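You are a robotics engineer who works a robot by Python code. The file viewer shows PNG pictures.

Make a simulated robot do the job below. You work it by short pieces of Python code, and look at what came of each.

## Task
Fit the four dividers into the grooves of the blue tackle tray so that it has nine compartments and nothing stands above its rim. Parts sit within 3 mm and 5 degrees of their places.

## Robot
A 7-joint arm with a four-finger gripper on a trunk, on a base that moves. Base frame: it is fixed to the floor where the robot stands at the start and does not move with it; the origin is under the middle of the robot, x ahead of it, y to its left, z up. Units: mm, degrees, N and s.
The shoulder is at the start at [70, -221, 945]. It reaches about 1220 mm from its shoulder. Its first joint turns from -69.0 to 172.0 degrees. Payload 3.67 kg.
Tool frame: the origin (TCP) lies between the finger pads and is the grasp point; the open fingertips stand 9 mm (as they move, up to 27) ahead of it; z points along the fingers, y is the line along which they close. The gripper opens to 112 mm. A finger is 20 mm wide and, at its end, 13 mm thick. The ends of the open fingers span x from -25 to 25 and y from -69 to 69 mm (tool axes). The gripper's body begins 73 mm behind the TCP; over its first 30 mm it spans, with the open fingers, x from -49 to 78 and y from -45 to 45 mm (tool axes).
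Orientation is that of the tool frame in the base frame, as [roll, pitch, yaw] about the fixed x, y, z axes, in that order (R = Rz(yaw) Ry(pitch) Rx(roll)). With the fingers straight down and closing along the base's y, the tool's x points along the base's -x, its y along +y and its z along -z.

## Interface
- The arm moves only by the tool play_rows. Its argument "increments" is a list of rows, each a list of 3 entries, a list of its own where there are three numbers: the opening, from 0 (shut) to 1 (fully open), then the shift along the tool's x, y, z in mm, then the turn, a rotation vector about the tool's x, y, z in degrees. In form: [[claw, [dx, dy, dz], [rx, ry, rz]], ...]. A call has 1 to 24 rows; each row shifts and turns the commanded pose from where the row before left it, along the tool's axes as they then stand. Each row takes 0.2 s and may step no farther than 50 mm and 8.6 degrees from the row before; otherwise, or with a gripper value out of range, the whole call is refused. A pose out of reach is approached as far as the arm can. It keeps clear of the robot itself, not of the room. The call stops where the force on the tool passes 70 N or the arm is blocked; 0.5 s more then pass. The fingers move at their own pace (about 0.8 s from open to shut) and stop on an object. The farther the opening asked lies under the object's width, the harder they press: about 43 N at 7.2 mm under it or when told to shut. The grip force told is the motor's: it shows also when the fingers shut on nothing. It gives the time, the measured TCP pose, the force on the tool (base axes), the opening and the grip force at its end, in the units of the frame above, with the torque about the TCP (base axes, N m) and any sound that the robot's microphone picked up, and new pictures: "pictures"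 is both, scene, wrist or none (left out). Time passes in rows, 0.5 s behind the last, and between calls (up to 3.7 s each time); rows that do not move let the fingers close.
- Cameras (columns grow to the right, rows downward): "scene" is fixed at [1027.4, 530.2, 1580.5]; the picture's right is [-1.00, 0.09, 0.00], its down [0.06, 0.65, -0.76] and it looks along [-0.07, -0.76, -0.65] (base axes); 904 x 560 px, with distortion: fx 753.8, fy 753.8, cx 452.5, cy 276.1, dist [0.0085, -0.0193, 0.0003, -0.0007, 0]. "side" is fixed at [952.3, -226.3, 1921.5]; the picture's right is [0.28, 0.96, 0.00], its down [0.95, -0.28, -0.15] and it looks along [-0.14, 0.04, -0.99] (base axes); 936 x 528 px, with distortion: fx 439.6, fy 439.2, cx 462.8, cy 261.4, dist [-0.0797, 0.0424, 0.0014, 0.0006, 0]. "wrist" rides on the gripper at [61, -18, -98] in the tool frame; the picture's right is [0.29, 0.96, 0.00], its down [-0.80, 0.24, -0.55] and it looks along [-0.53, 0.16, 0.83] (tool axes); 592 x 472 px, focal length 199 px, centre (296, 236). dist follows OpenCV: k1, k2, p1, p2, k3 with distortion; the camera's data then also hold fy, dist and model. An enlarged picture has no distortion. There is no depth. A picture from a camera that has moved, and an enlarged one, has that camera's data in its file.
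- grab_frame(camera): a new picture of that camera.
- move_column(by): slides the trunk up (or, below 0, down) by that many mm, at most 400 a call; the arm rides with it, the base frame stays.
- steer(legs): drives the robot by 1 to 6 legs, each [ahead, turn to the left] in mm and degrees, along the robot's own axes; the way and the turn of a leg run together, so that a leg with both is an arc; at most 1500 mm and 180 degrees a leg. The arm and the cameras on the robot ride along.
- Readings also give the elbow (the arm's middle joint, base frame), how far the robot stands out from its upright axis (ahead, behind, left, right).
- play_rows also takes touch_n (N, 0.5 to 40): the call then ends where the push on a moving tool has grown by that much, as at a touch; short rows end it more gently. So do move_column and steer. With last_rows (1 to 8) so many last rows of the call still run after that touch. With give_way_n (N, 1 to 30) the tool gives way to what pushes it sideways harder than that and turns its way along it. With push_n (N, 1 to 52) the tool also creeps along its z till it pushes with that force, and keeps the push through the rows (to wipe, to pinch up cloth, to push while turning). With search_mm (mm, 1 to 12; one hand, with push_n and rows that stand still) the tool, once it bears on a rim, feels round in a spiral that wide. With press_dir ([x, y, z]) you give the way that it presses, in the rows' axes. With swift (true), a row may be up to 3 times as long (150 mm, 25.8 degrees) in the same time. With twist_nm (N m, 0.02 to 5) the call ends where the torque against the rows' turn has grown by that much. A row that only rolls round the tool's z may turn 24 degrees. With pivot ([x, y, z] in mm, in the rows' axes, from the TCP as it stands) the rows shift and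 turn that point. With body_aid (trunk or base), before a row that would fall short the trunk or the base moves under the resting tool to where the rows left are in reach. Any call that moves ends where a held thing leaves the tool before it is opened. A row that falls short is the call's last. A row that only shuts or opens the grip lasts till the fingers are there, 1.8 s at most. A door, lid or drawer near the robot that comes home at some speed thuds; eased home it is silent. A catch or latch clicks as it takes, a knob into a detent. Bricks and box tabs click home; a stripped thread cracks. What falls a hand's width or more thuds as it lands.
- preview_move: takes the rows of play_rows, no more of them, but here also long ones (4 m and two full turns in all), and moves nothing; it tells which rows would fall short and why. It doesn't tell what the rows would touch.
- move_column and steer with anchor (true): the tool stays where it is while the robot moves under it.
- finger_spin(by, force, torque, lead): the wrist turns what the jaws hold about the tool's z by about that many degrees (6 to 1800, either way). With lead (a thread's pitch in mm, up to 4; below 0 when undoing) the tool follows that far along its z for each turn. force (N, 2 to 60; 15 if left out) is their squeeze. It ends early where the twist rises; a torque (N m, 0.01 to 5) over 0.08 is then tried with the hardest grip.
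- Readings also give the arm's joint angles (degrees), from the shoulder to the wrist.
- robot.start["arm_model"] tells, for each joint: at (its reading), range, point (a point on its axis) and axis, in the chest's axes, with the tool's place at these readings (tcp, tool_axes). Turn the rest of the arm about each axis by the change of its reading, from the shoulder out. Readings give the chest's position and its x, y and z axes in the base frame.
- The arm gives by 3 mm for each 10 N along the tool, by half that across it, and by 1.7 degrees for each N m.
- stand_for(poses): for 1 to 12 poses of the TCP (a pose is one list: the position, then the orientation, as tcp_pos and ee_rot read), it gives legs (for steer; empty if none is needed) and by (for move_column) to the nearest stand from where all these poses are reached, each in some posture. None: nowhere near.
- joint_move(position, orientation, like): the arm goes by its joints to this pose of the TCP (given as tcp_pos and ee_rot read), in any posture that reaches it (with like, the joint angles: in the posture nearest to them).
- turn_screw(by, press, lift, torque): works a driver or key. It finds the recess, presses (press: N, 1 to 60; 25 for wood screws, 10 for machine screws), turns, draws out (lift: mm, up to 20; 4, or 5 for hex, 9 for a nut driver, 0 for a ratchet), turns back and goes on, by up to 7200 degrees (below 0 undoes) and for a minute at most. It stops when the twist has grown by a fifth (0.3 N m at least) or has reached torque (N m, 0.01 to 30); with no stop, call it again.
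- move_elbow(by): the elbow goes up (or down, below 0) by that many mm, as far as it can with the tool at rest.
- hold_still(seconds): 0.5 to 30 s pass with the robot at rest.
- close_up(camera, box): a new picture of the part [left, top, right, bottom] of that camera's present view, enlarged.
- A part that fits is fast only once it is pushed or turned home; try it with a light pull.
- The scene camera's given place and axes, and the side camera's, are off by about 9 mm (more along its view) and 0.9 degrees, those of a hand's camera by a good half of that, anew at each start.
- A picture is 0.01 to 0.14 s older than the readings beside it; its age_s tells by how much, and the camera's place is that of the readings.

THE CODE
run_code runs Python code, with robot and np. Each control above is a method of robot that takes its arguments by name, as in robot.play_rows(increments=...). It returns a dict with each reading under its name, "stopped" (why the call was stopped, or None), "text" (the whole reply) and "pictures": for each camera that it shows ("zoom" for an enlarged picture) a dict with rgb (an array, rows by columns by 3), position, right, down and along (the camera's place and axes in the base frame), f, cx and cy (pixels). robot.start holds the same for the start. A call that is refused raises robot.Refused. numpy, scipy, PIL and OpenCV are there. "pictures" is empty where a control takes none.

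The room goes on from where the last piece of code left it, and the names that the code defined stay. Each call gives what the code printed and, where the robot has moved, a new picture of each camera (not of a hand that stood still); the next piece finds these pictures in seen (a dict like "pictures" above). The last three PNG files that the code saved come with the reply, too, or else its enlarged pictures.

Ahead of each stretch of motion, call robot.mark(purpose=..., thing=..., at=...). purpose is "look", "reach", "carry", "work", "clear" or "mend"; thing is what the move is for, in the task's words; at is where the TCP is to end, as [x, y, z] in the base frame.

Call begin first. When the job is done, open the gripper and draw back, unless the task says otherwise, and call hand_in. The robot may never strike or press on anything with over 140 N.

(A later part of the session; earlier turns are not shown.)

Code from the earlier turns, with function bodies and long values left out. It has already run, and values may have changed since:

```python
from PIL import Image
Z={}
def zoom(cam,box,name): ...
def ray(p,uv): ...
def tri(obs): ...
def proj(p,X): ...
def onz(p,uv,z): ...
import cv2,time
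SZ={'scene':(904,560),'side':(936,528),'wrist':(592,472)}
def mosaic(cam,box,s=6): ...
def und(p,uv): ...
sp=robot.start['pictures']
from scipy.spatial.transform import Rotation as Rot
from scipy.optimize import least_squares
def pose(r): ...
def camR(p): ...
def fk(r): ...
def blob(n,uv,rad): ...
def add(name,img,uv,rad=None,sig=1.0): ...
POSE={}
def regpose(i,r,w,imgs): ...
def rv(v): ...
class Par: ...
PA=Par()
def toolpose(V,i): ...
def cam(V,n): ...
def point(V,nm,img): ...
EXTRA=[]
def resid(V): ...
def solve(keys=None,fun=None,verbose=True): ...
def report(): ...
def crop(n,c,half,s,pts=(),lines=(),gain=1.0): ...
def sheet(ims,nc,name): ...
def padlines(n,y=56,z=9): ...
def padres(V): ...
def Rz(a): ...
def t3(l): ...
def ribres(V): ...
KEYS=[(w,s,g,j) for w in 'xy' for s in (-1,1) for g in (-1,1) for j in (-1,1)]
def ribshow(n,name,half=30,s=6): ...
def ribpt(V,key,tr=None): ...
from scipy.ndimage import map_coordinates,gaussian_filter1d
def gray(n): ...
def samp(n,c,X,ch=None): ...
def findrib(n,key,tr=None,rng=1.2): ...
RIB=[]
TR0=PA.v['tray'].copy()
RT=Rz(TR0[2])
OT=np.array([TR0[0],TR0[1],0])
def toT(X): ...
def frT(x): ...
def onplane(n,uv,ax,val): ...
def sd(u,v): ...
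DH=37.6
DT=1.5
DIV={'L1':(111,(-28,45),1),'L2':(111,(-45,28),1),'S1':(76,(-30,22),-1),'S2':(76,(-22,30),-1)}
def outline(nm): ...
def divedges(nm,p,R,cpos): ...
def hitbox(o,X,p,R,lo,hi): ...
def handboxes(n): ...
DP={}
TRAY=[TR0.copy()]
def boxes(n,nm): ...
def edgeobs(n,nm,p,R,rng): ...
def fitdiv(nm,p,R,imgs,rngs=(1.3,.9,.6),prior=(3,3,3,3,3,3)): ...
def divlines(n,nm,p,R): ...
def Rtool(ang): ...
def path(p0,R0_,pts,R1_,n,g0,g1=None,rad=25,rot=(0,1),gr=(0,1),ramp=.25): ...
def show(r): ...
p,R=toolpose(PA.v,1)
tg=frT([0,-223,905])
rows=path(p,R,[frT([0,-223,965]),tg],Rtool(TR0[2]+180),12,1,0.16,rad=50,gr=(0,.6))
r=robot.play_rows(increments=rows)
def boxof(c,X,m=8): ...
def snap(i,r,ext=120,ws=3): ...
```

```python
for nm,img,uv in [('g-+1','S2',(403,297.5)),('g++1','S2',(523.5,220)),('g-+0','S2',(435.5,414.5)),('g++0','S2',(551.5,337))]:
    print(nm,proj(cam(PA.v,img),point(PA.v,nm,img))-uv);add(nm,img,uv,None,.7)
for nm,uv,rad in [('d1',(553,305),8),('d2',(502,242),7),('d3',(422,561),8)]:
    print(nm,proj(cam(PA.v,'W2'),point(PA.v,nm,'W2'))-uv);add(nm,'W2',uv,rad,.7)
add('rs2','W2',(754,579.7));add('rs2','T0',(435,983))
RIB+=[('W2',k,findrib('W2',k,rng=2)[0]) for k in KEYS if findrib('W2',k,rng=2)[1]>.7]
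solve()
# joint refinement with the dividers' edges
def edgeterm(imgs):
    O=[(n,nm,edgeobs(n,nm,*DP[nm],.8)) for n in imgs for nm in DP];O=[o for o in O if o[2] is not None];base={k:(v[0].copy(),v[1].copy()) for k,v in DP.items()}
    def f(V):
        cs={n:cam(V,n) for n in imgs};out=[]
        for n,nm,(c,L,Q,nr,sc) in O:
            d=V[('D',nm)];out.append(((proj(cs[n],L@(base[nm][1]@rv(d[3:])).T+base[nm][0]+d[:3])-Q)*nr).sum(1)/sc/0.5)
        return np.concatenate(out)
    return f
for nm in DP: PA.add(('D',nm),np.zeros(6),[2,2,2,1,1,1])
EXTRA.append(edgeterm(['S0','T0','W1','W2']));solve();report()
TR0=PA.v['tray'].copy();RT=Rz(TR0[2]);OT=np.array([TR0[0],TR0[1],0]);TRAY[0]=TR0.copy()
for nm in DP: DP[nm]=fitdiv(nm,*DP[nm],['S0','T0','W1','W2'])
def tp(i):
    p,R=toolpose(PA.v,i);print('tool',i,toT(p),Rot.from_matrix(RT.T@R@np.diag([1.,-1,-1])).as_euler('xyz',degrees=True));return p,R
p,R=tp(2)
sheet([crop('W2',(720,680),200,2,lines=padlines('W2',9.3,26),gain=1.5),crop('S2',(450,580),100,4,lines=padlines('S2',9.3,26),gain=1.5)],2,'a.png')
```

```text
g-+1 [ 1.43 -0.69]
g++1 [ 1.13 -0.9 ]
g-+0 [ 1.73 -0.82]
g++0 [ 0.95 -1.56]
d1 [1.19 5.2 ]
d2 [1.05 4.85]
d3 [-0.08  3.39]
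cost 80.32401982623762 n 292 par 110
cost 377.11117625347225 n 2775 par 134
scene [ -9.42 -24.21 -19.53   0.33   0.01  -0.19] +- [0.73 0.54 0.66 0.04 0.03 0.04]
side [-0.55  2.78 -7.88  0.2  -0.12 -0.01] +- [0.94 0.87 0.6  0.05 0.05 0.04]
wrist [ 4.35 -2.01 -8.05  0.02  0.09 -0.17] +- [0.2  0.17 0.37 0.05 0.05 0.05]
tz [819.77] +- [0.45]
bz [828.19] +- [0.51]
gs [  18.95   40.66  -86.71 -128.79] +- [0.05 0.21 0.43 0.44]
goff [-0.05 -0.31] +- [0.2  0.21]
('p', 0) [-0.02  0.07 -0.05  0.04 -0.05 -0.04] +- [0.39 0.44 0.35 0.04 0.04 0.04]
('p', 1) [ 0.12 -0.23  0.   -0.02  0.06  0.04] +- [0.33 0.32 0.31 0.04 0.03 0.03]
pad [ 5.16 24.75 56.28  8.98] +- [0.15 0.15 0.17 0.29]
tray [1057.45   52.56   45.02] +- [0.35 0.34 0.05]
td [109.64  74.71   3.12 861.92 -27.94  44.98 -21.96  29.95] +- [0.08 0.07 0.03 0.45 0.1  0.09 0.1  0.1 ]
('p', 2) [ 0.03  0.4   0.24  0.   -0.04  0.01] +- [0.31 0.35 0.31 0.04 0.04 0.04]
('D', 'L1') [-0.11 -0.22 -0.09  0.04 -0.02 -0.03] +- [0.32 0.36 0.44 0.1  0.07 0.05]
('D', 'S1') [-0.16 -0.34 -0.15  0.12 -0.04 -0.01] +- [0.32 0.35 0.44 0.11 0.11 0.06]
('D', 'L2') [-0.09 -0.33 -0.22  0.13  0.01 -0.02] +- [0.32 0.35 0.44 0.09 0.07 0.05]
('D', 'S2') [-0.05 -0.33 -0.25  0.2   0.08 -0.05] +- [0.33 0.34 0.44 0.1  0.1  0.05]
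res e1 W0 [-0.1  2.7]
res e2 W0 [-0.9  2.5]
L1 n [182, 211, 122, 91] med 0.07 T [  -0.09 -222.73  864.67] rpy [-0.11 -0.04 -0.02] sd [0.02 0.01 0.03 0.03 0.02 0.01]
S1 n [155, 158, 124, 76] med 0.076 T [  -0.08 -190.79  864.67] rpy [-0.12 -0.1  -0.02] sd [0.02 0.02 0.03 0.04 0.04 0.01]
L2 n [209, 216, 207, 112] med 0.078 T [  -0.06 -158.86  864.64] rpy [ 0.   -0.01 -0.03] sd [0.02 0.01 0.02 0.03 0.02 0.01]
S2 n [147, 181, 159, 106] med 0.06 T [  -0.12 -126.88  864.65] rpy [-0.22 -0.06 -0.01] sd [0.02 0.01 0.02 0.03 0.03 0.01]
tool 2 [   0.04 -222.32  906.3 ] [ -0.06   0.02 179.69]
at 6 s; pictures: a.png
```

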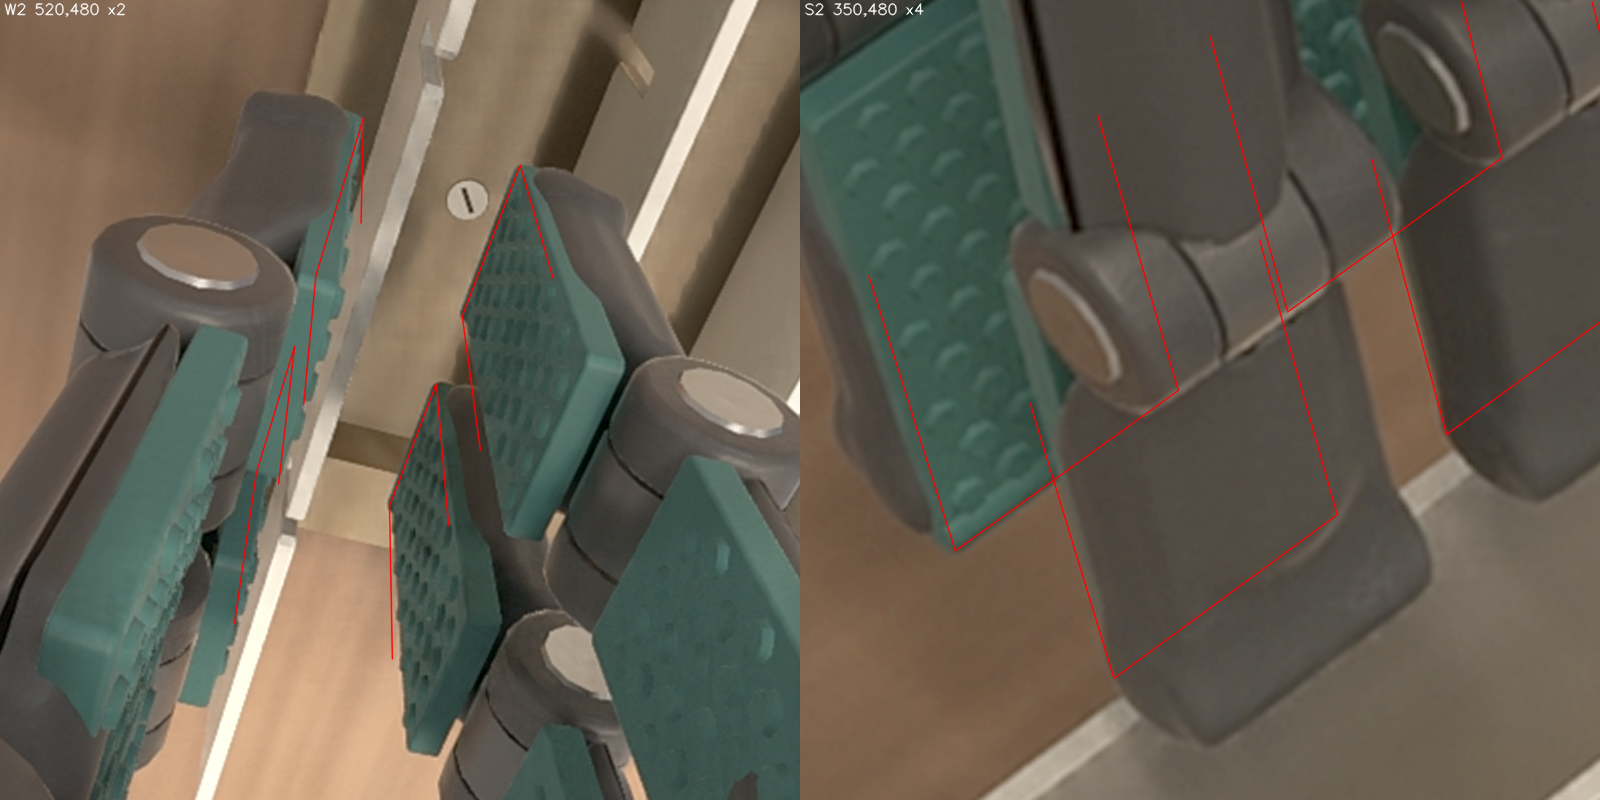

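```python
EXTRA.pop()
p,R=toolpose(PA.v,2);tg=frT([-0.1,-222.75,868.5])
rows=path(p,R,[tg],Rtool(TR0[2]+180),4,0.16)+[[0.0,[0,0,0],[0,0,0]]]
robot.mark(purpose='reach',thing='first long divider',at=[float(v) for v in tg])
r=robot.play_rows(increments=rows);show(r)
snap(3,r)
def screwobs(n):
    c=cam(PA.v,n);p,R=toolpose(PA.v,Z[n]['pi']);cl=R.T@(c['position']-p);out=[]
    sy='+' if cl[1]>0 else '-'
    if (abs(cl[1])-41)/np.linalg.norm(cl)<.2: return out
    for sx in '+-':
        for j in '01':
            nm='g'+sx+sy+j;X=point(PA.v,nm,n);A=np.arange(-6,6.01,.1)
            im=samp(n,c,X+A[:,None,None]*R[:,2]+A[None,:,None]*R[:,0]).astype(np.float32)
            t=np.arange(-3,3.01,.1);rr=np.hypot(t[:,None],t[None]);T=cv2.GaussianBlur((1.0*((rr>1)&(rr<1.8))-1.0*(rr<.9)-.7*((rr>1.9)&(rr<2.3))).astype(np.float32),(0,0),2.5)
            m=cv2.matchTemplate(im,T,cv2.TM_CCOEFF_NORMED);a,b=np.unravel_index(m.argmax(),m.shape)
            if m.max()>.3: out.append((nm,proj(c,X+(a*.1-3)*R[:,2]+(b*.1-3)*R[:,0])))
    return out
def locate(i,static,ribs=True):
    n=f'W{i}';so=screwobs(f'S{i}')
    for rng in (1.4,1.0,.6):
        O=[(nm,edgeobs(n,nm,*DP[nm],rng)) for nm in static];O=[o for o in O if o[1] is not None]
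        c=cam(PA.v,n);ro=[]
        for k in KEYS if ribs else []:
            X=ribpt(PA.v,k,TRAY[0])
            if (X-c['position'])@c['along']<20 or any(hitbox(c['position'],X,*b) for b in handboxes(n)): continue
            uv,q,d=findrib(n,k,TRAY[0],rng+.6)
            if q>.7: ro.append((X,uv,c['f']/((X-c['position'])@c['along'])))
        def f(V):
            c=cam(V,n);cs=cam(V,f'S{i}')
            return np.concatenate([((proj(c,L@DP[nm][1].T+DP[nm][0])-Q)*nr).sum(1)/sc/.4 for nm,(_,L,Q,nr,sc) in O]+[(proj(c,X)-uv)/sc/.15 for X,uv,sc in ro]+[(proj(cs,point(V,nm,f'S{i}'))-uv)/1.5 for nm,uv in so]+[np.zeros(1)])
        solve([('p',i)],f,False)
    e=f(PA.v);print('locate: edges',[len(o[1][1]) for o in O],'ribs',len(ro),'screws',len(so),'rms',round(float(np.sqrt(np.mean(e**2))),2),'corr',PA.v[('p',i)]);return tp(i)
p,R=locate(3,['S1','L2','S2'])
DP['L1']=fitdiv('L1',*DP['L1'],['S3','W3'])
def inhand(nm,i):
    p,R=toolpose(PA.v,i);h=(R.T@(DP[nm][0]-p),R.T@DP[nm][1]);print('in hand',h[0],Rot.from_matrix(np.diag([1.,-1,-1])@h[1]).as_euler('xyz',degrees=True));return h
H=inhand('L1',3)
```

```text
rows 4 max step 12.6 0.1
stopped None | T [   0.13 -223.73  866.8 ] rot [179.8, 0.0, -134.9] F [0.9, 0.1, -0.2] Tq [0.03, -0.01, 0.01] open 3.0 38.6 q [152.2, 10.6, -36.0, 103.5, 11.1, -48.6, -59.0]
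  > joints allow a turn about the tool's z of: [270.0, -170.0]
locate: edges [69, 106, 83] ribs 1 screws 4 rms 0.3 corr [-1.16 -1.01  0.46  0.03  0.02  0.07]
tool 3 [  -0.99 -222.95  867.33] [  -0.16    0.   -179.83]
L1 n [139, 73] med 0.069 T [  -0.13 -223.11  864.86] rpy [ 0.32 -0.04  0.18] sd [0.04 0.05 0.06 0.07 0.04 0.03]
in hand [-0.86 -0.17  2.46] [   0.17   -0.04 -180.  ]
at 7 s; pictures: scene, wrist, side, a.png, b.png, c.png
```

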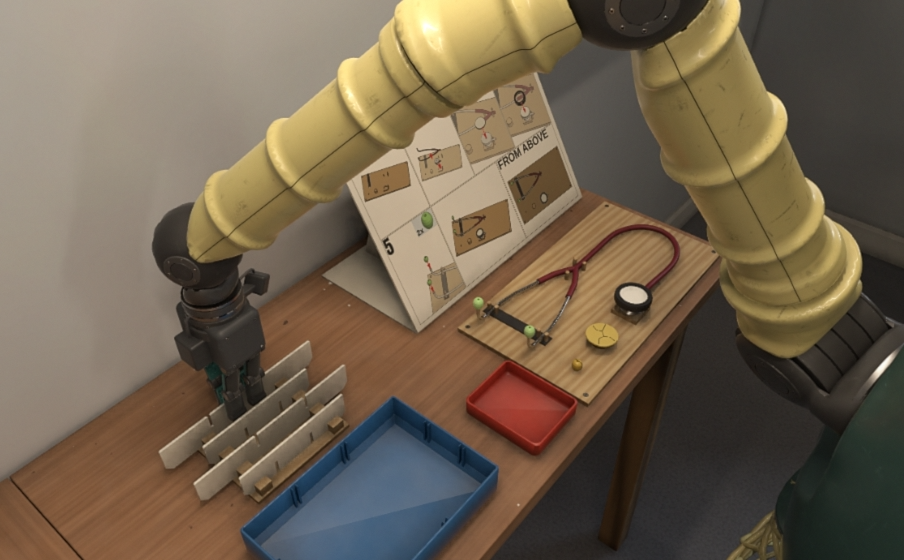

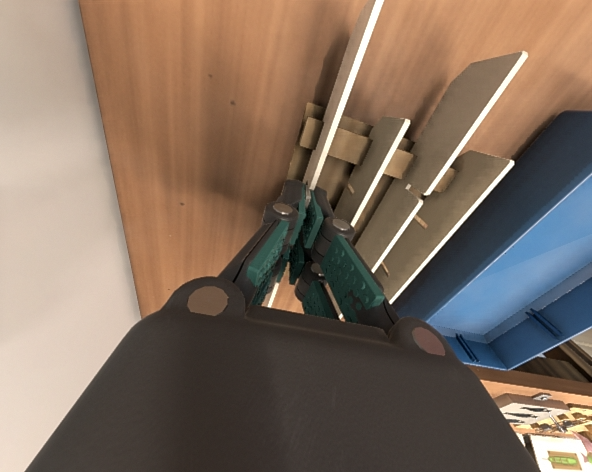

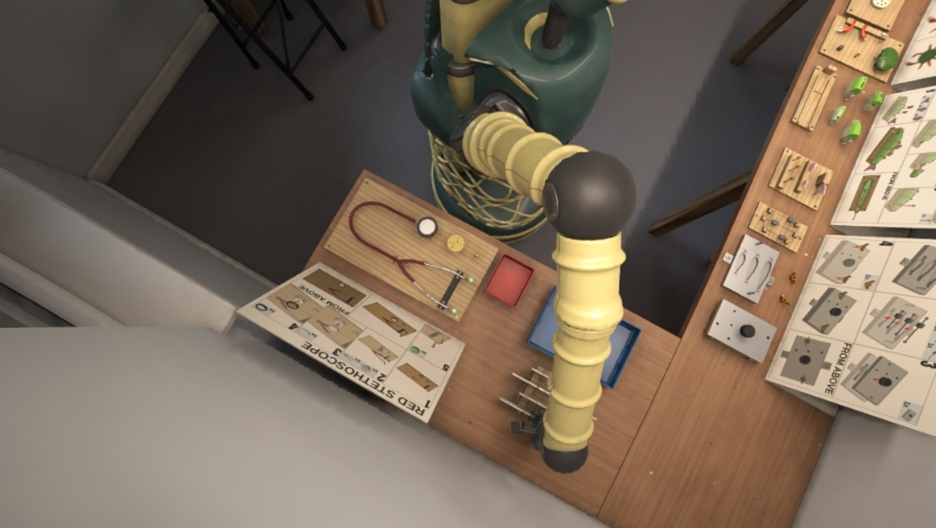

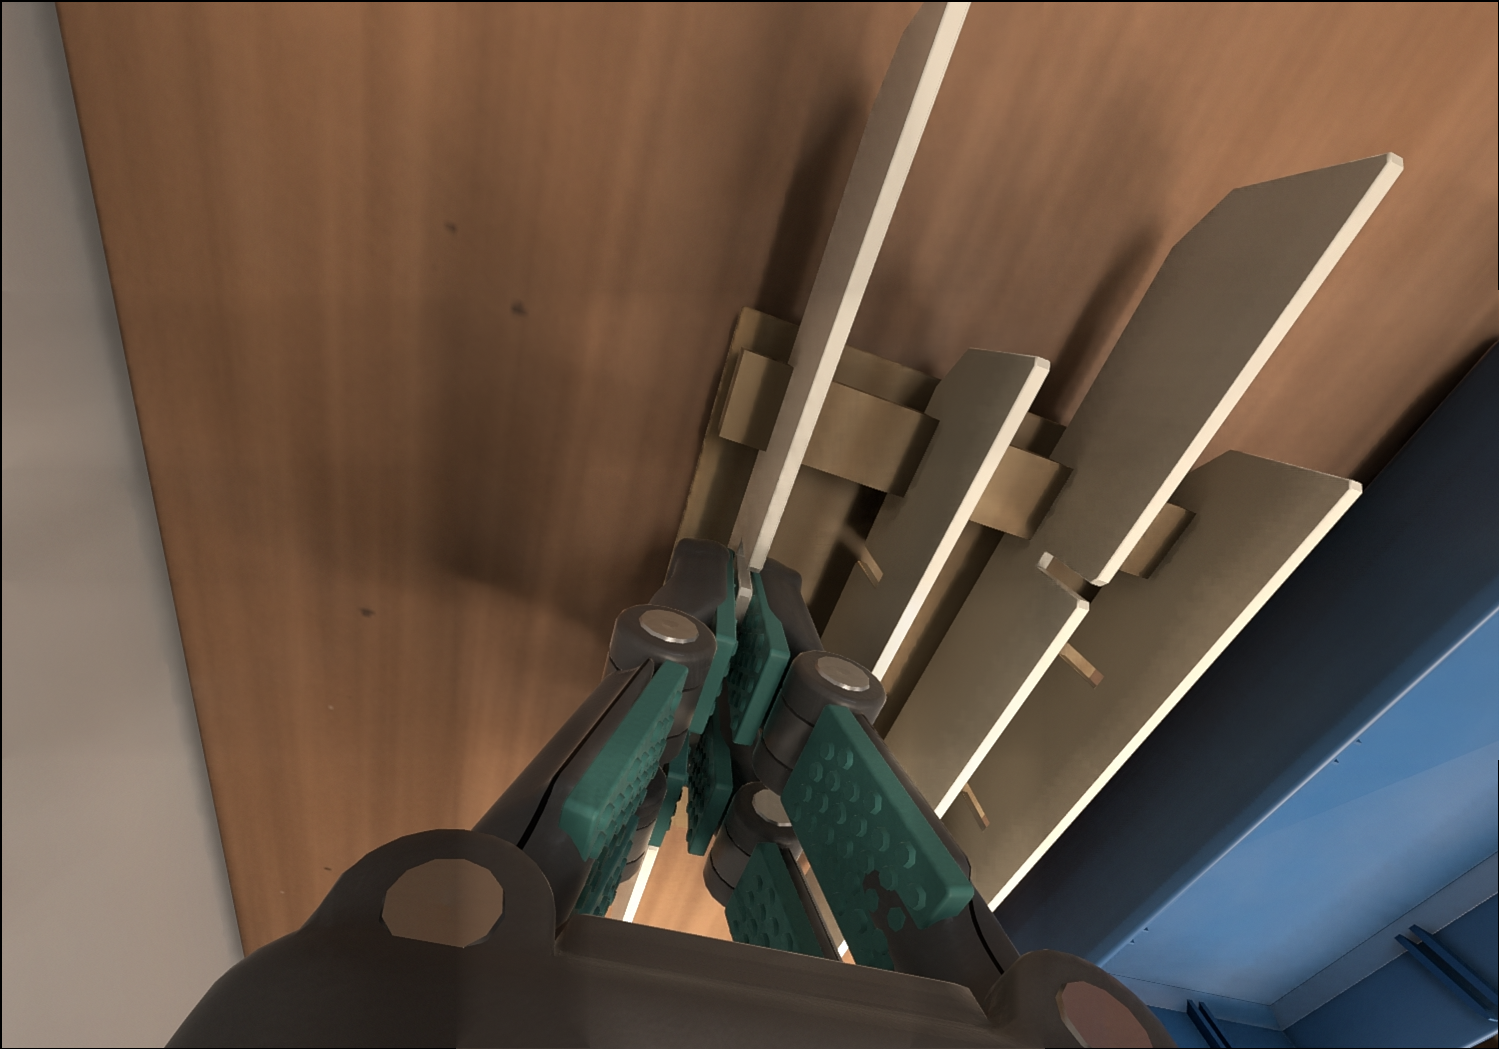

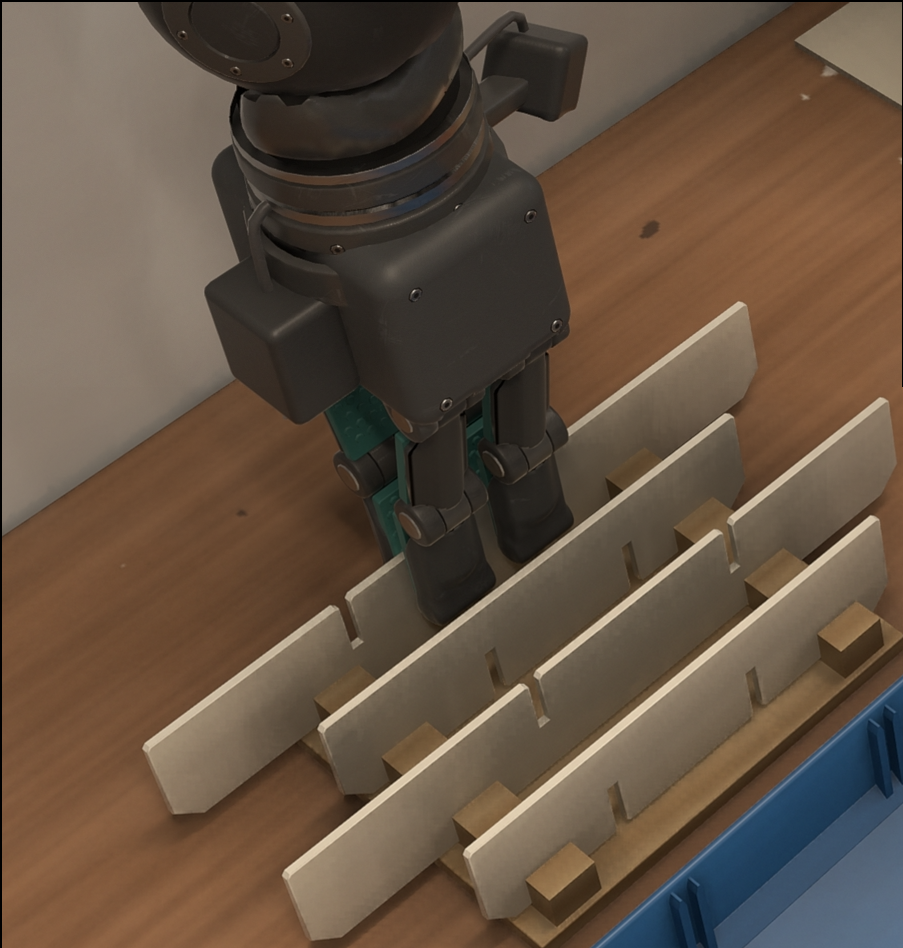

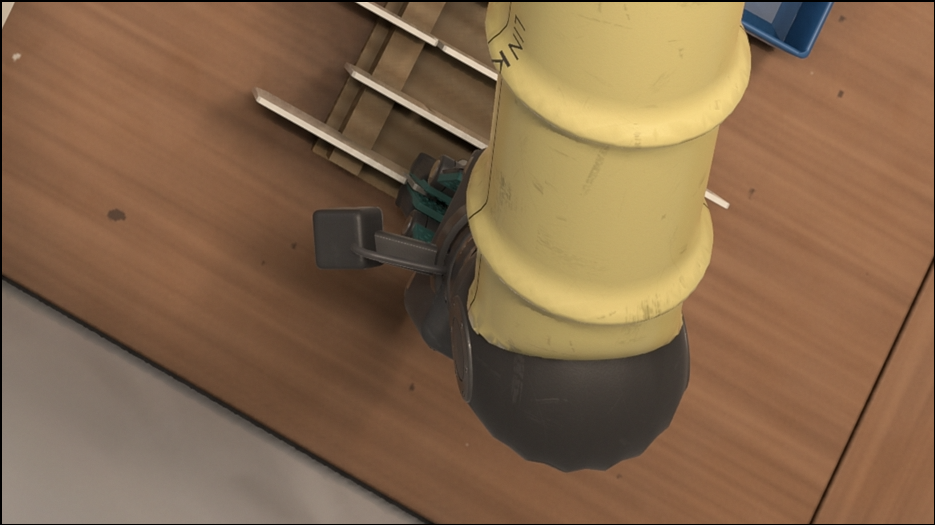

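```python
def goal(H,xy,turn,ztop):
    t=TRAY[0];Rd=Rz(t[2]+turn);pd=Rz(t[2])@np.array([xy[0],xy[1],ztop])+np.array([t[0],t[1],0]);R=Rd@H[1].T;return pd-R@H[0],R
p,R=toolpose(PA.v,3);tg,Rg=goal(H,(0,-22),0,898.5)
rows=path(p,R,[np.r_[p[:2],940],np.r_[tg[:2],940],tg],Rg,16,0,rad=24,rot=(.3,.8),ramp=.3)
robot.mark(purpose='carry',thing='first long divider',at=[float(v) for v in tg])
r=robot.play_rows(increments=rows);show(r)
def check(i,r,nm,H,static,ext=120):
    snap(i,r,ext);p,R=toolpose(PA.v,i);DP[nm]=(p+R@H[0],R@H[1]);p,R=locate(i,static)
    DP[nm]=fitdiv(nm,p+R@H[0],R@H[1],[f'S{i}',f'W{i}']);return inhand(nm,i)
H4=check(4,r,'L1',H,['S1','L2','S2'])
```

```text
rows 16 max step 26.3 0.07
stopped None | T [  0.2  -22.21 900.4 ] rot [-179.7, 0.1, -134.8] F [-0.2, -0.2, -1.0] Tq [-0.01, 0.01, 0.02] open 3.0 39.7 q [161.9, -6.1, -27.4, 121.5, 18.6, -46.2, -53.0]
  > joints allow a turn about the tool's z of: [40.0, -150.0]
locate: edges [61, 173, 170] ribs 8 screws 4 rms 0.48 corr [-0.59  0.05  0.75 -0.01  0.06  0.03]
tool 4 [  0.32 -20.92 901.35] [   0.29    0.07 -179.78]
L1 n [147, 78] med 0.06 T [  1.45 -21.08 898.88] rpy [-0.39  0.02  0.16] sd [0.04 0.04 0.07 0.05 0.05 0.02]
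in hand [-1.13 -0.15  2.48] [ -0.1    0.08 179.94]
at 11 s; pictures: scene, wrist, side, a.png, b.png, c.png
```

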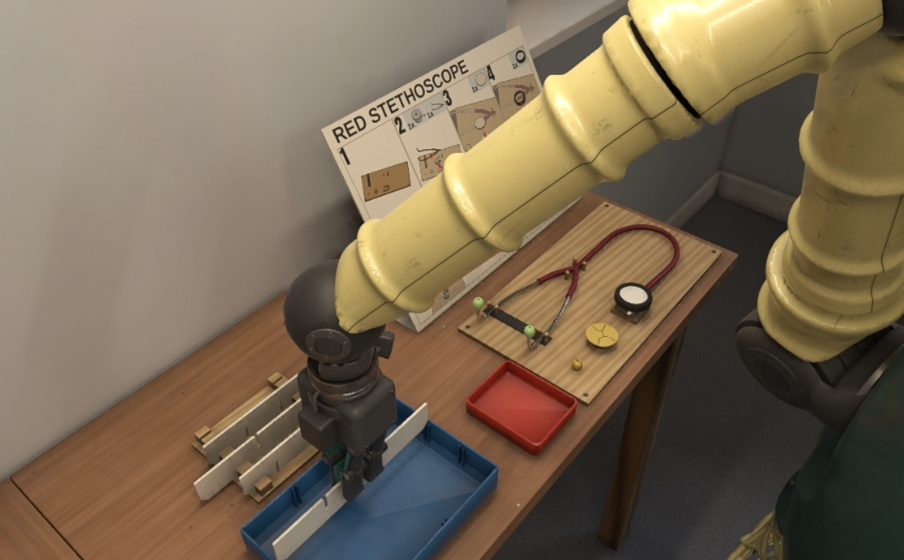

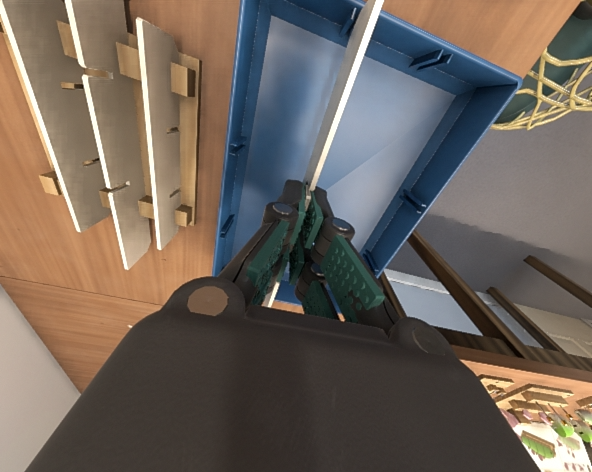

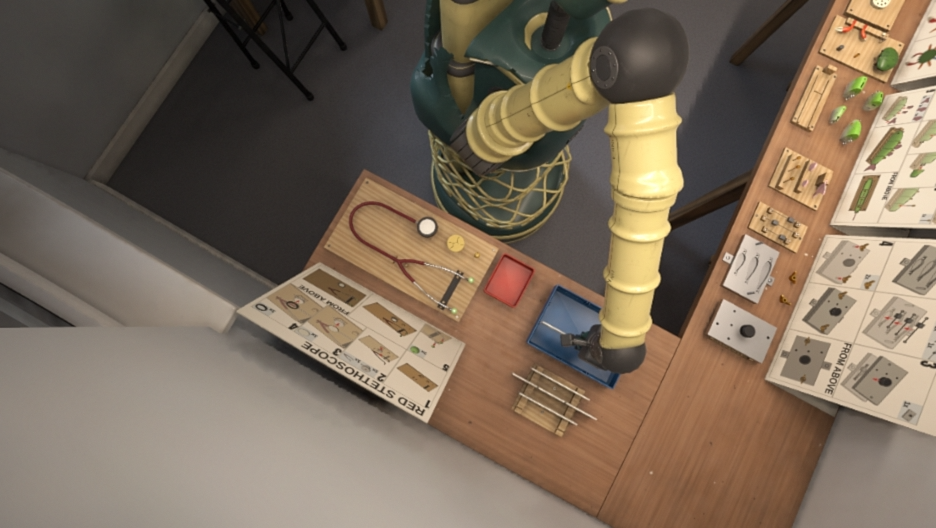

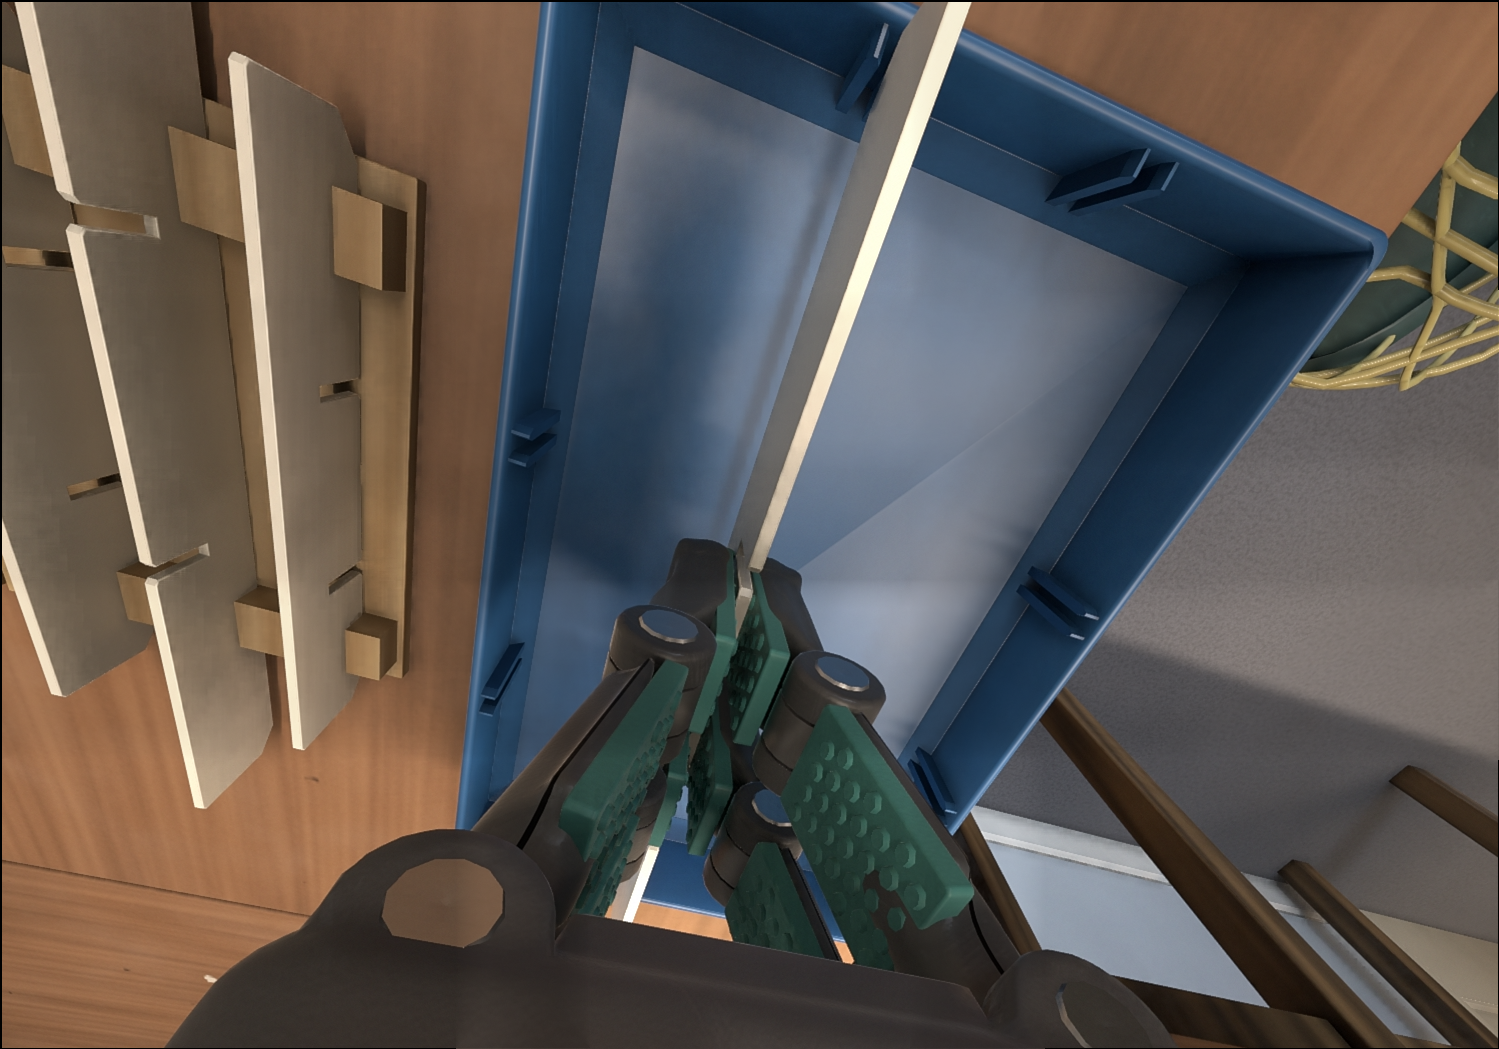

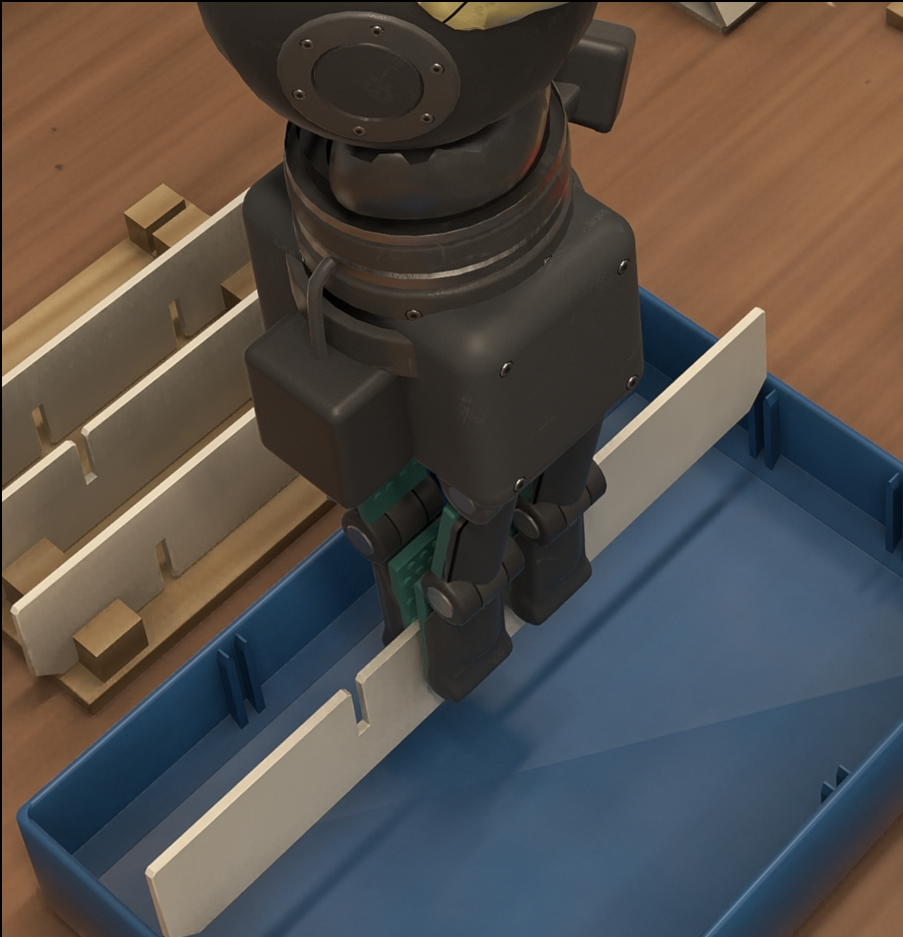

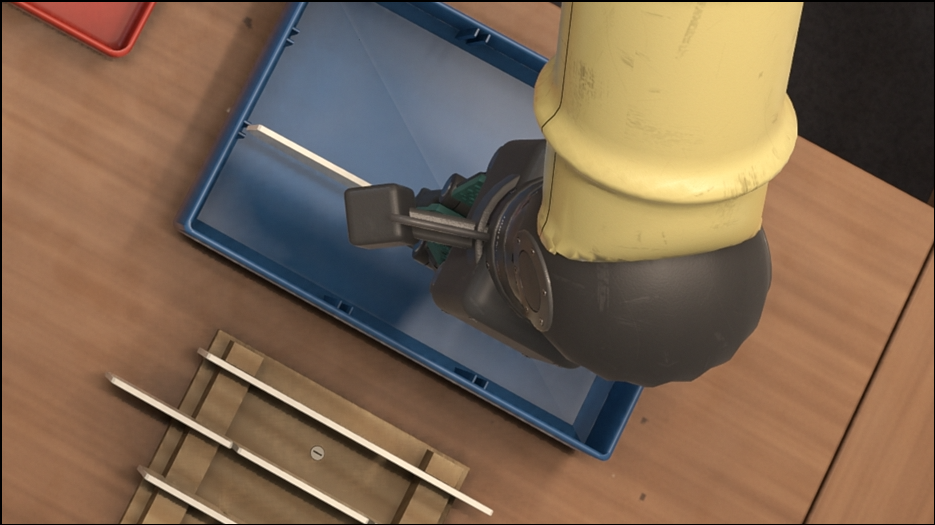

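```python
H=((H[0]+H4[0])/2,Rot.from_matrix([H[1],H4[1]]).mean().as_matrix())
p,R=toolpose(PA.v,4);tg,Rg=goal(H4,(0,-22),0,894.5)
rows=path(p,R,[tg],Rg,2,0)
robot.mark(purpose='carry',thing='first long divider',at=[float(v) for v in tg])
r=robot.play_rows(increments=rows,touch_n=3);show(r)
H5=check(5,r,'L1',H,['S1','L2','S2'])
import os
for f in 'ac': os.remove(f+'.png')
```

```text
rows 2 max step 2.4 0.21
stopped None | T [ -0.79 -22.35 896.7 ] rot [-180.0, 0.0, -134.9] F [-0.2, 0.1, -0.7] Tq [0.02, 0.02, -0.03] open 3.0 39.0 q [161.6, -5.8, -27.5, 121.6, 18.6, -45.8, -53.0]
  > joints allow a turn about the tool's z of: [40.0, -150.0]
locate: edges [40, 96, 71] ribs 6 screws 4 rms 1.17 corr [ 0.61 -0.59 -1.07  0.15  0.23 -0.  ]
tool 5 [ -1.18 -22.71 895.18] [  -0.21   -0.03 -179.96]
L1 n [142, 75] med 0.115 T [  0.15 -22.99 894.44] rpy [-0.12  0.01  0.01] sd [0.04 0.04 0.08 0.06 0.06 0.03]
in hand [-1.33 -0.28  0.74] [ -0.32  -0.02 179.97]
at 12 s; pictures: scene, wrist, side, b.png
```

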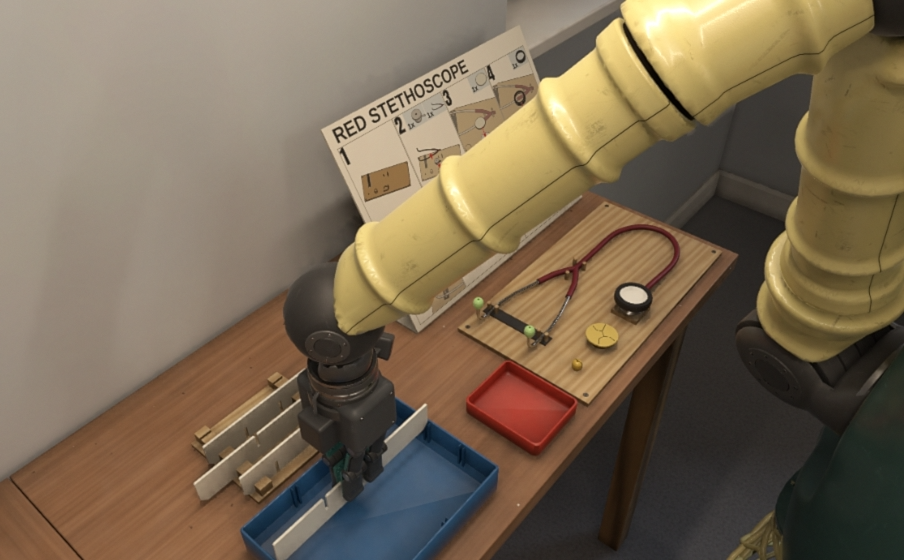

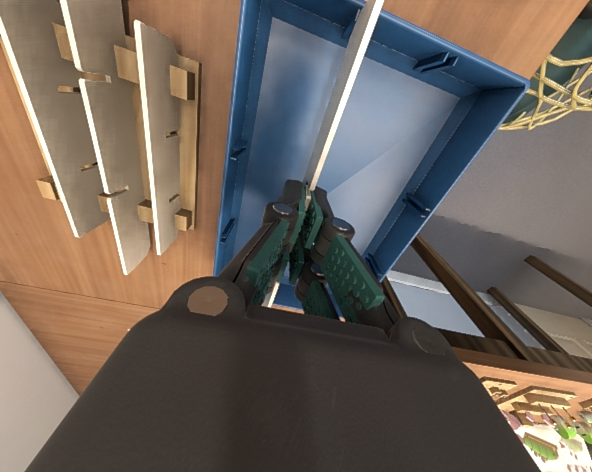

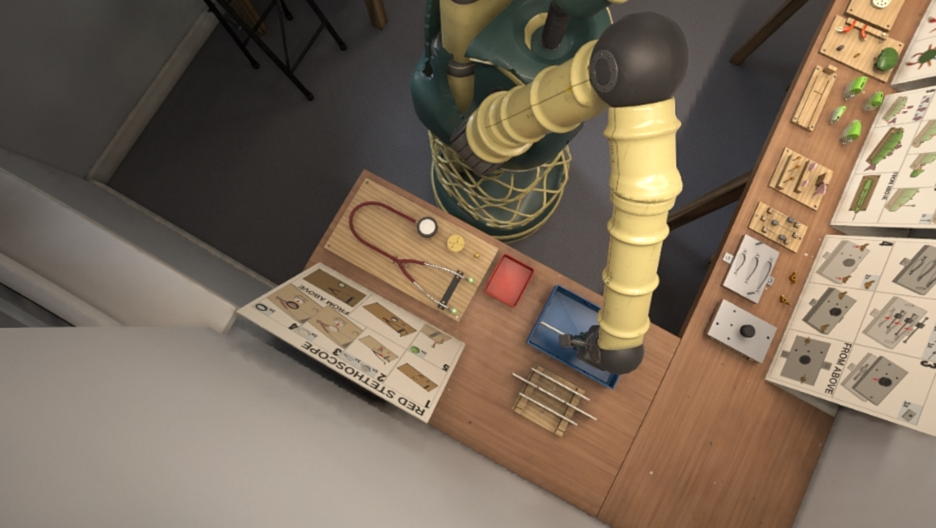

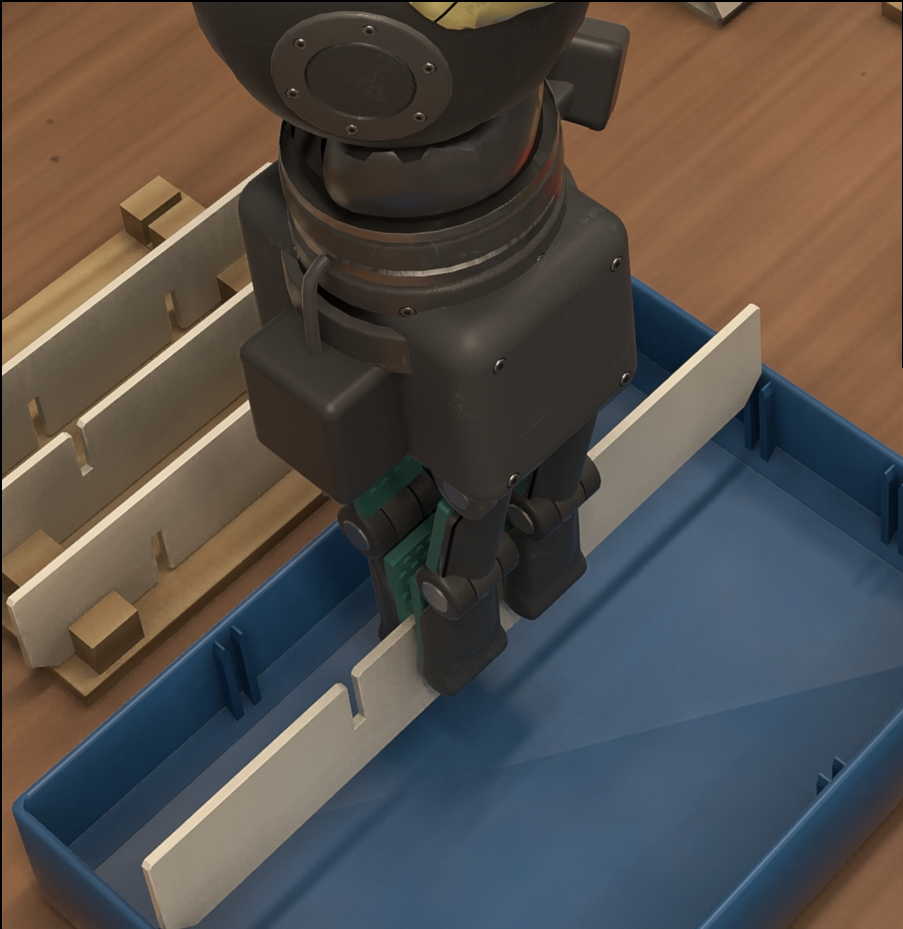

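```python
import io,contextlib
_locate=locate
def locate(i,static,guess=None):
    best=None;G=[np.zeros(3)]+([guess-POSE[i][0]] if guess is not None else [])
    G+=[G[-1]+d for d in np.r_[np.eye(3),-np.eye(3)]*1.2]
    for g in G:
        PA.v[('p',i)]=np.r_[g,0,0,0.];b=io.StringIO()
        with contextlib.redirect_stdout(b): _locate(i,static);_locate(i,static)
        t=b.getvalue().split('\n')[2];rms=float(t.split('rms')[1].split()[0])
        if best is None or rms<best[0]: best=(rms,PA.v[('p',i)].copy(),t)
        if rms<.5 and g is not G[0]: break
    PA.v[('p',i)]=best[1];print(best[2]);return tp(i)
def check(i,r,nm,H,static,guess,ext=120,keep='b'):
    snap(i,r,ext);p,R=toolpose(PA.v,i);DP[nm]=(p+R@H[0],R@H[1]);p,R=locate(i,static,guess)
    for f in 'abc':
        if f not in keep: os.remove(f+'.png')
    DP[nm]=fitdiv(nm,p+R@H[0],R@H[1],[f'S{i}',f'W{i}']);ends(nm);return inhand(nm,i)
def ends(nm):
    t=TRAY[0];print('lower corners in tray',[(DP[nm][0]+DP[nm][1]@np.array([s*DIV[nm][0],0,-30])-[t[0],t[1],0])@Rz(t[2]) for s in (-1,1)])
print(toT(POSE[5][0]),toT(tg))
p,R=locate(5,['S1','L2','S2'],tg);DP['L1']=fitdiv('L1',p+R@H[0],R@H[1],['S5','W5']);ends('L1');H5=inhand('L1',5)
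def endshow(nm,imgs,name,half=14):
    ims=[]
    for n in imgs:
        c=cam(PA.v,n)
        for s in (-1,1):
            X=DP[nm][0]+DP[nm][1]@np.array([s*(DIV[nm][0]-3),0,0]);X[2]=864;q=proj(c,X);sc=c['f']/((X-c['position'])@c['along']);h,w=Z[n]['rgb'].shape[:2]
            if -20<q[0]<w and -20<q[1]<h: ims.append(crop(n,q,half*sc,round(200/(half*sc),2),lines=divlines(n,nm,*DP[nm]),pts=[proj(c,ribpt(PA.v,k,TRAY[0])) for k in KEYS],gain=1.4))
    sheet(ims,3,name)
endshow('L1',['S5','W5','T5'],'a.png')
```

```text
[ -1.2  -21.86 896.25] [ -1.13 -21.86 896.98]
locate: edges [54, 170, 167] ribs 6 screws 4 rms 0.48 corr [ 0.91 -0.56  0.7  -0.07 -0.05  0.03]
tool 5 [ -0.95 -22.9  896.96] [   0.14    0.   -179.92]
L1 n [147, 78] med 0.062 T [  0.15 -23.04 894.32] rpy [-0.24  0.06 -0.01] sd [0.04 0.04 0.07 0.05 0.05 0.03]
lower corners in tray [array([-110.87,  -23.14,  864.42]), array([111.13, -23.19, 864.21])]
in hand [-1.11 -0.13  2.64] [ -0.1    0.06 179.91]
at 12 s; pictures: a.png
```

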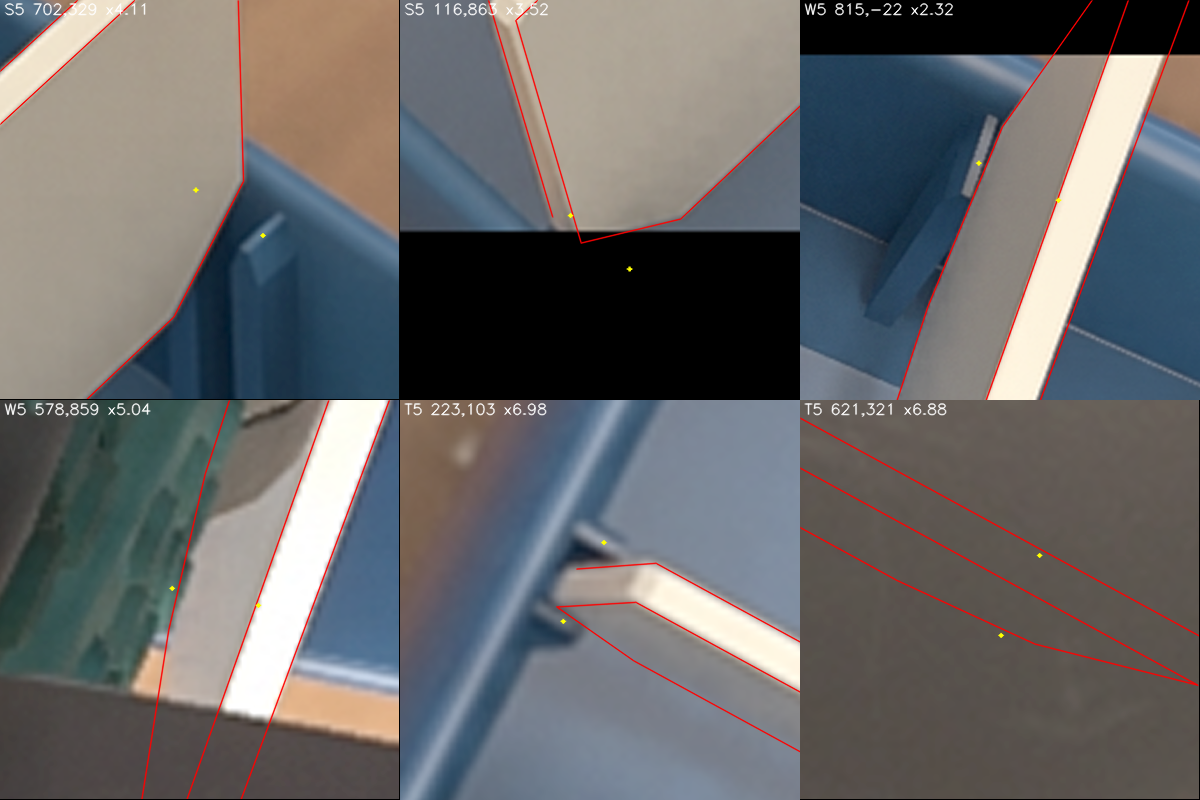

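```python
def trows(R,steps,g=0.0):
    return [[g,[float(v) for v in R.T@Rz(TRAY[0][2])@np.array(s,float)],[0,0,0]] for s in steps]
p,R=toolpose(PA.v,5)
st=[(-.1,1.1,-.3),(0,0,-1),(0,0,-2),(0,0,-3)]+[(0,0,-4.5)]*4+[(0,0,-3),(0,0,-2),(0,0,-1.5),(0,0,-1),(0,0,-1),(0,0,-1)]
robot.mark(purpose='work',thing='first long divider',at=[float(v) for v in p+RT@np.array([0,1.1,-31])])
r=robot.play_rows(increments=trows(R,st),touch_n=5);show(r)
H6=check(6,r,'L1',H5,['S1','L2','S2'],None,keep='ab')
```

```text
stopped stopped in row 13: the force on the tool changed by as much as was asked; the commanded pose now lies on the row's line, as far along as the tool got | T [ -0.72 -21.57 866.  ] rot [-180.0, 0.0, -134.9] F [0.9, -0.1, 1.1] Tq [0.02, 0.0, -0.01] open 3.0 39.2 q [159.6, -4.4, -26.5, 122.8, 19.0, -42.0, -53.2]
  > joints allow a turn about the tool's z of: [50.0, -170.0]
  > stopped in row 13: the force on the tool changed by as much as was asked; the commanded pose now lies on the row's line, as far along as the tool got
locate: edges [1, 75, 131] ribs 6 screws 4 rms 0.42 corr [ 0.07 -0.52  0.62 -0.02  0.01  0.02]
tool 6 [ -1.03 -21.97 866.41] [   0.13   -0.01 -179.92]
L1 n [100, 75] med 0.076 T [  0.02 -22.09 863.94] rpy [-0.2   0.06  0.06] sd [0.06 0.06 0.12 0.05 0.1  0.05]
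lower corners in tray [array([-111.02,  -22.32,  834.06]), array([110.98, -22.08, 833.83])]
in hand [-1.05 -0.12  2.46] [ -0.07   0.05 179.98]
at 15 s; pictures: scene, wrist, side, a.png, b.png
```

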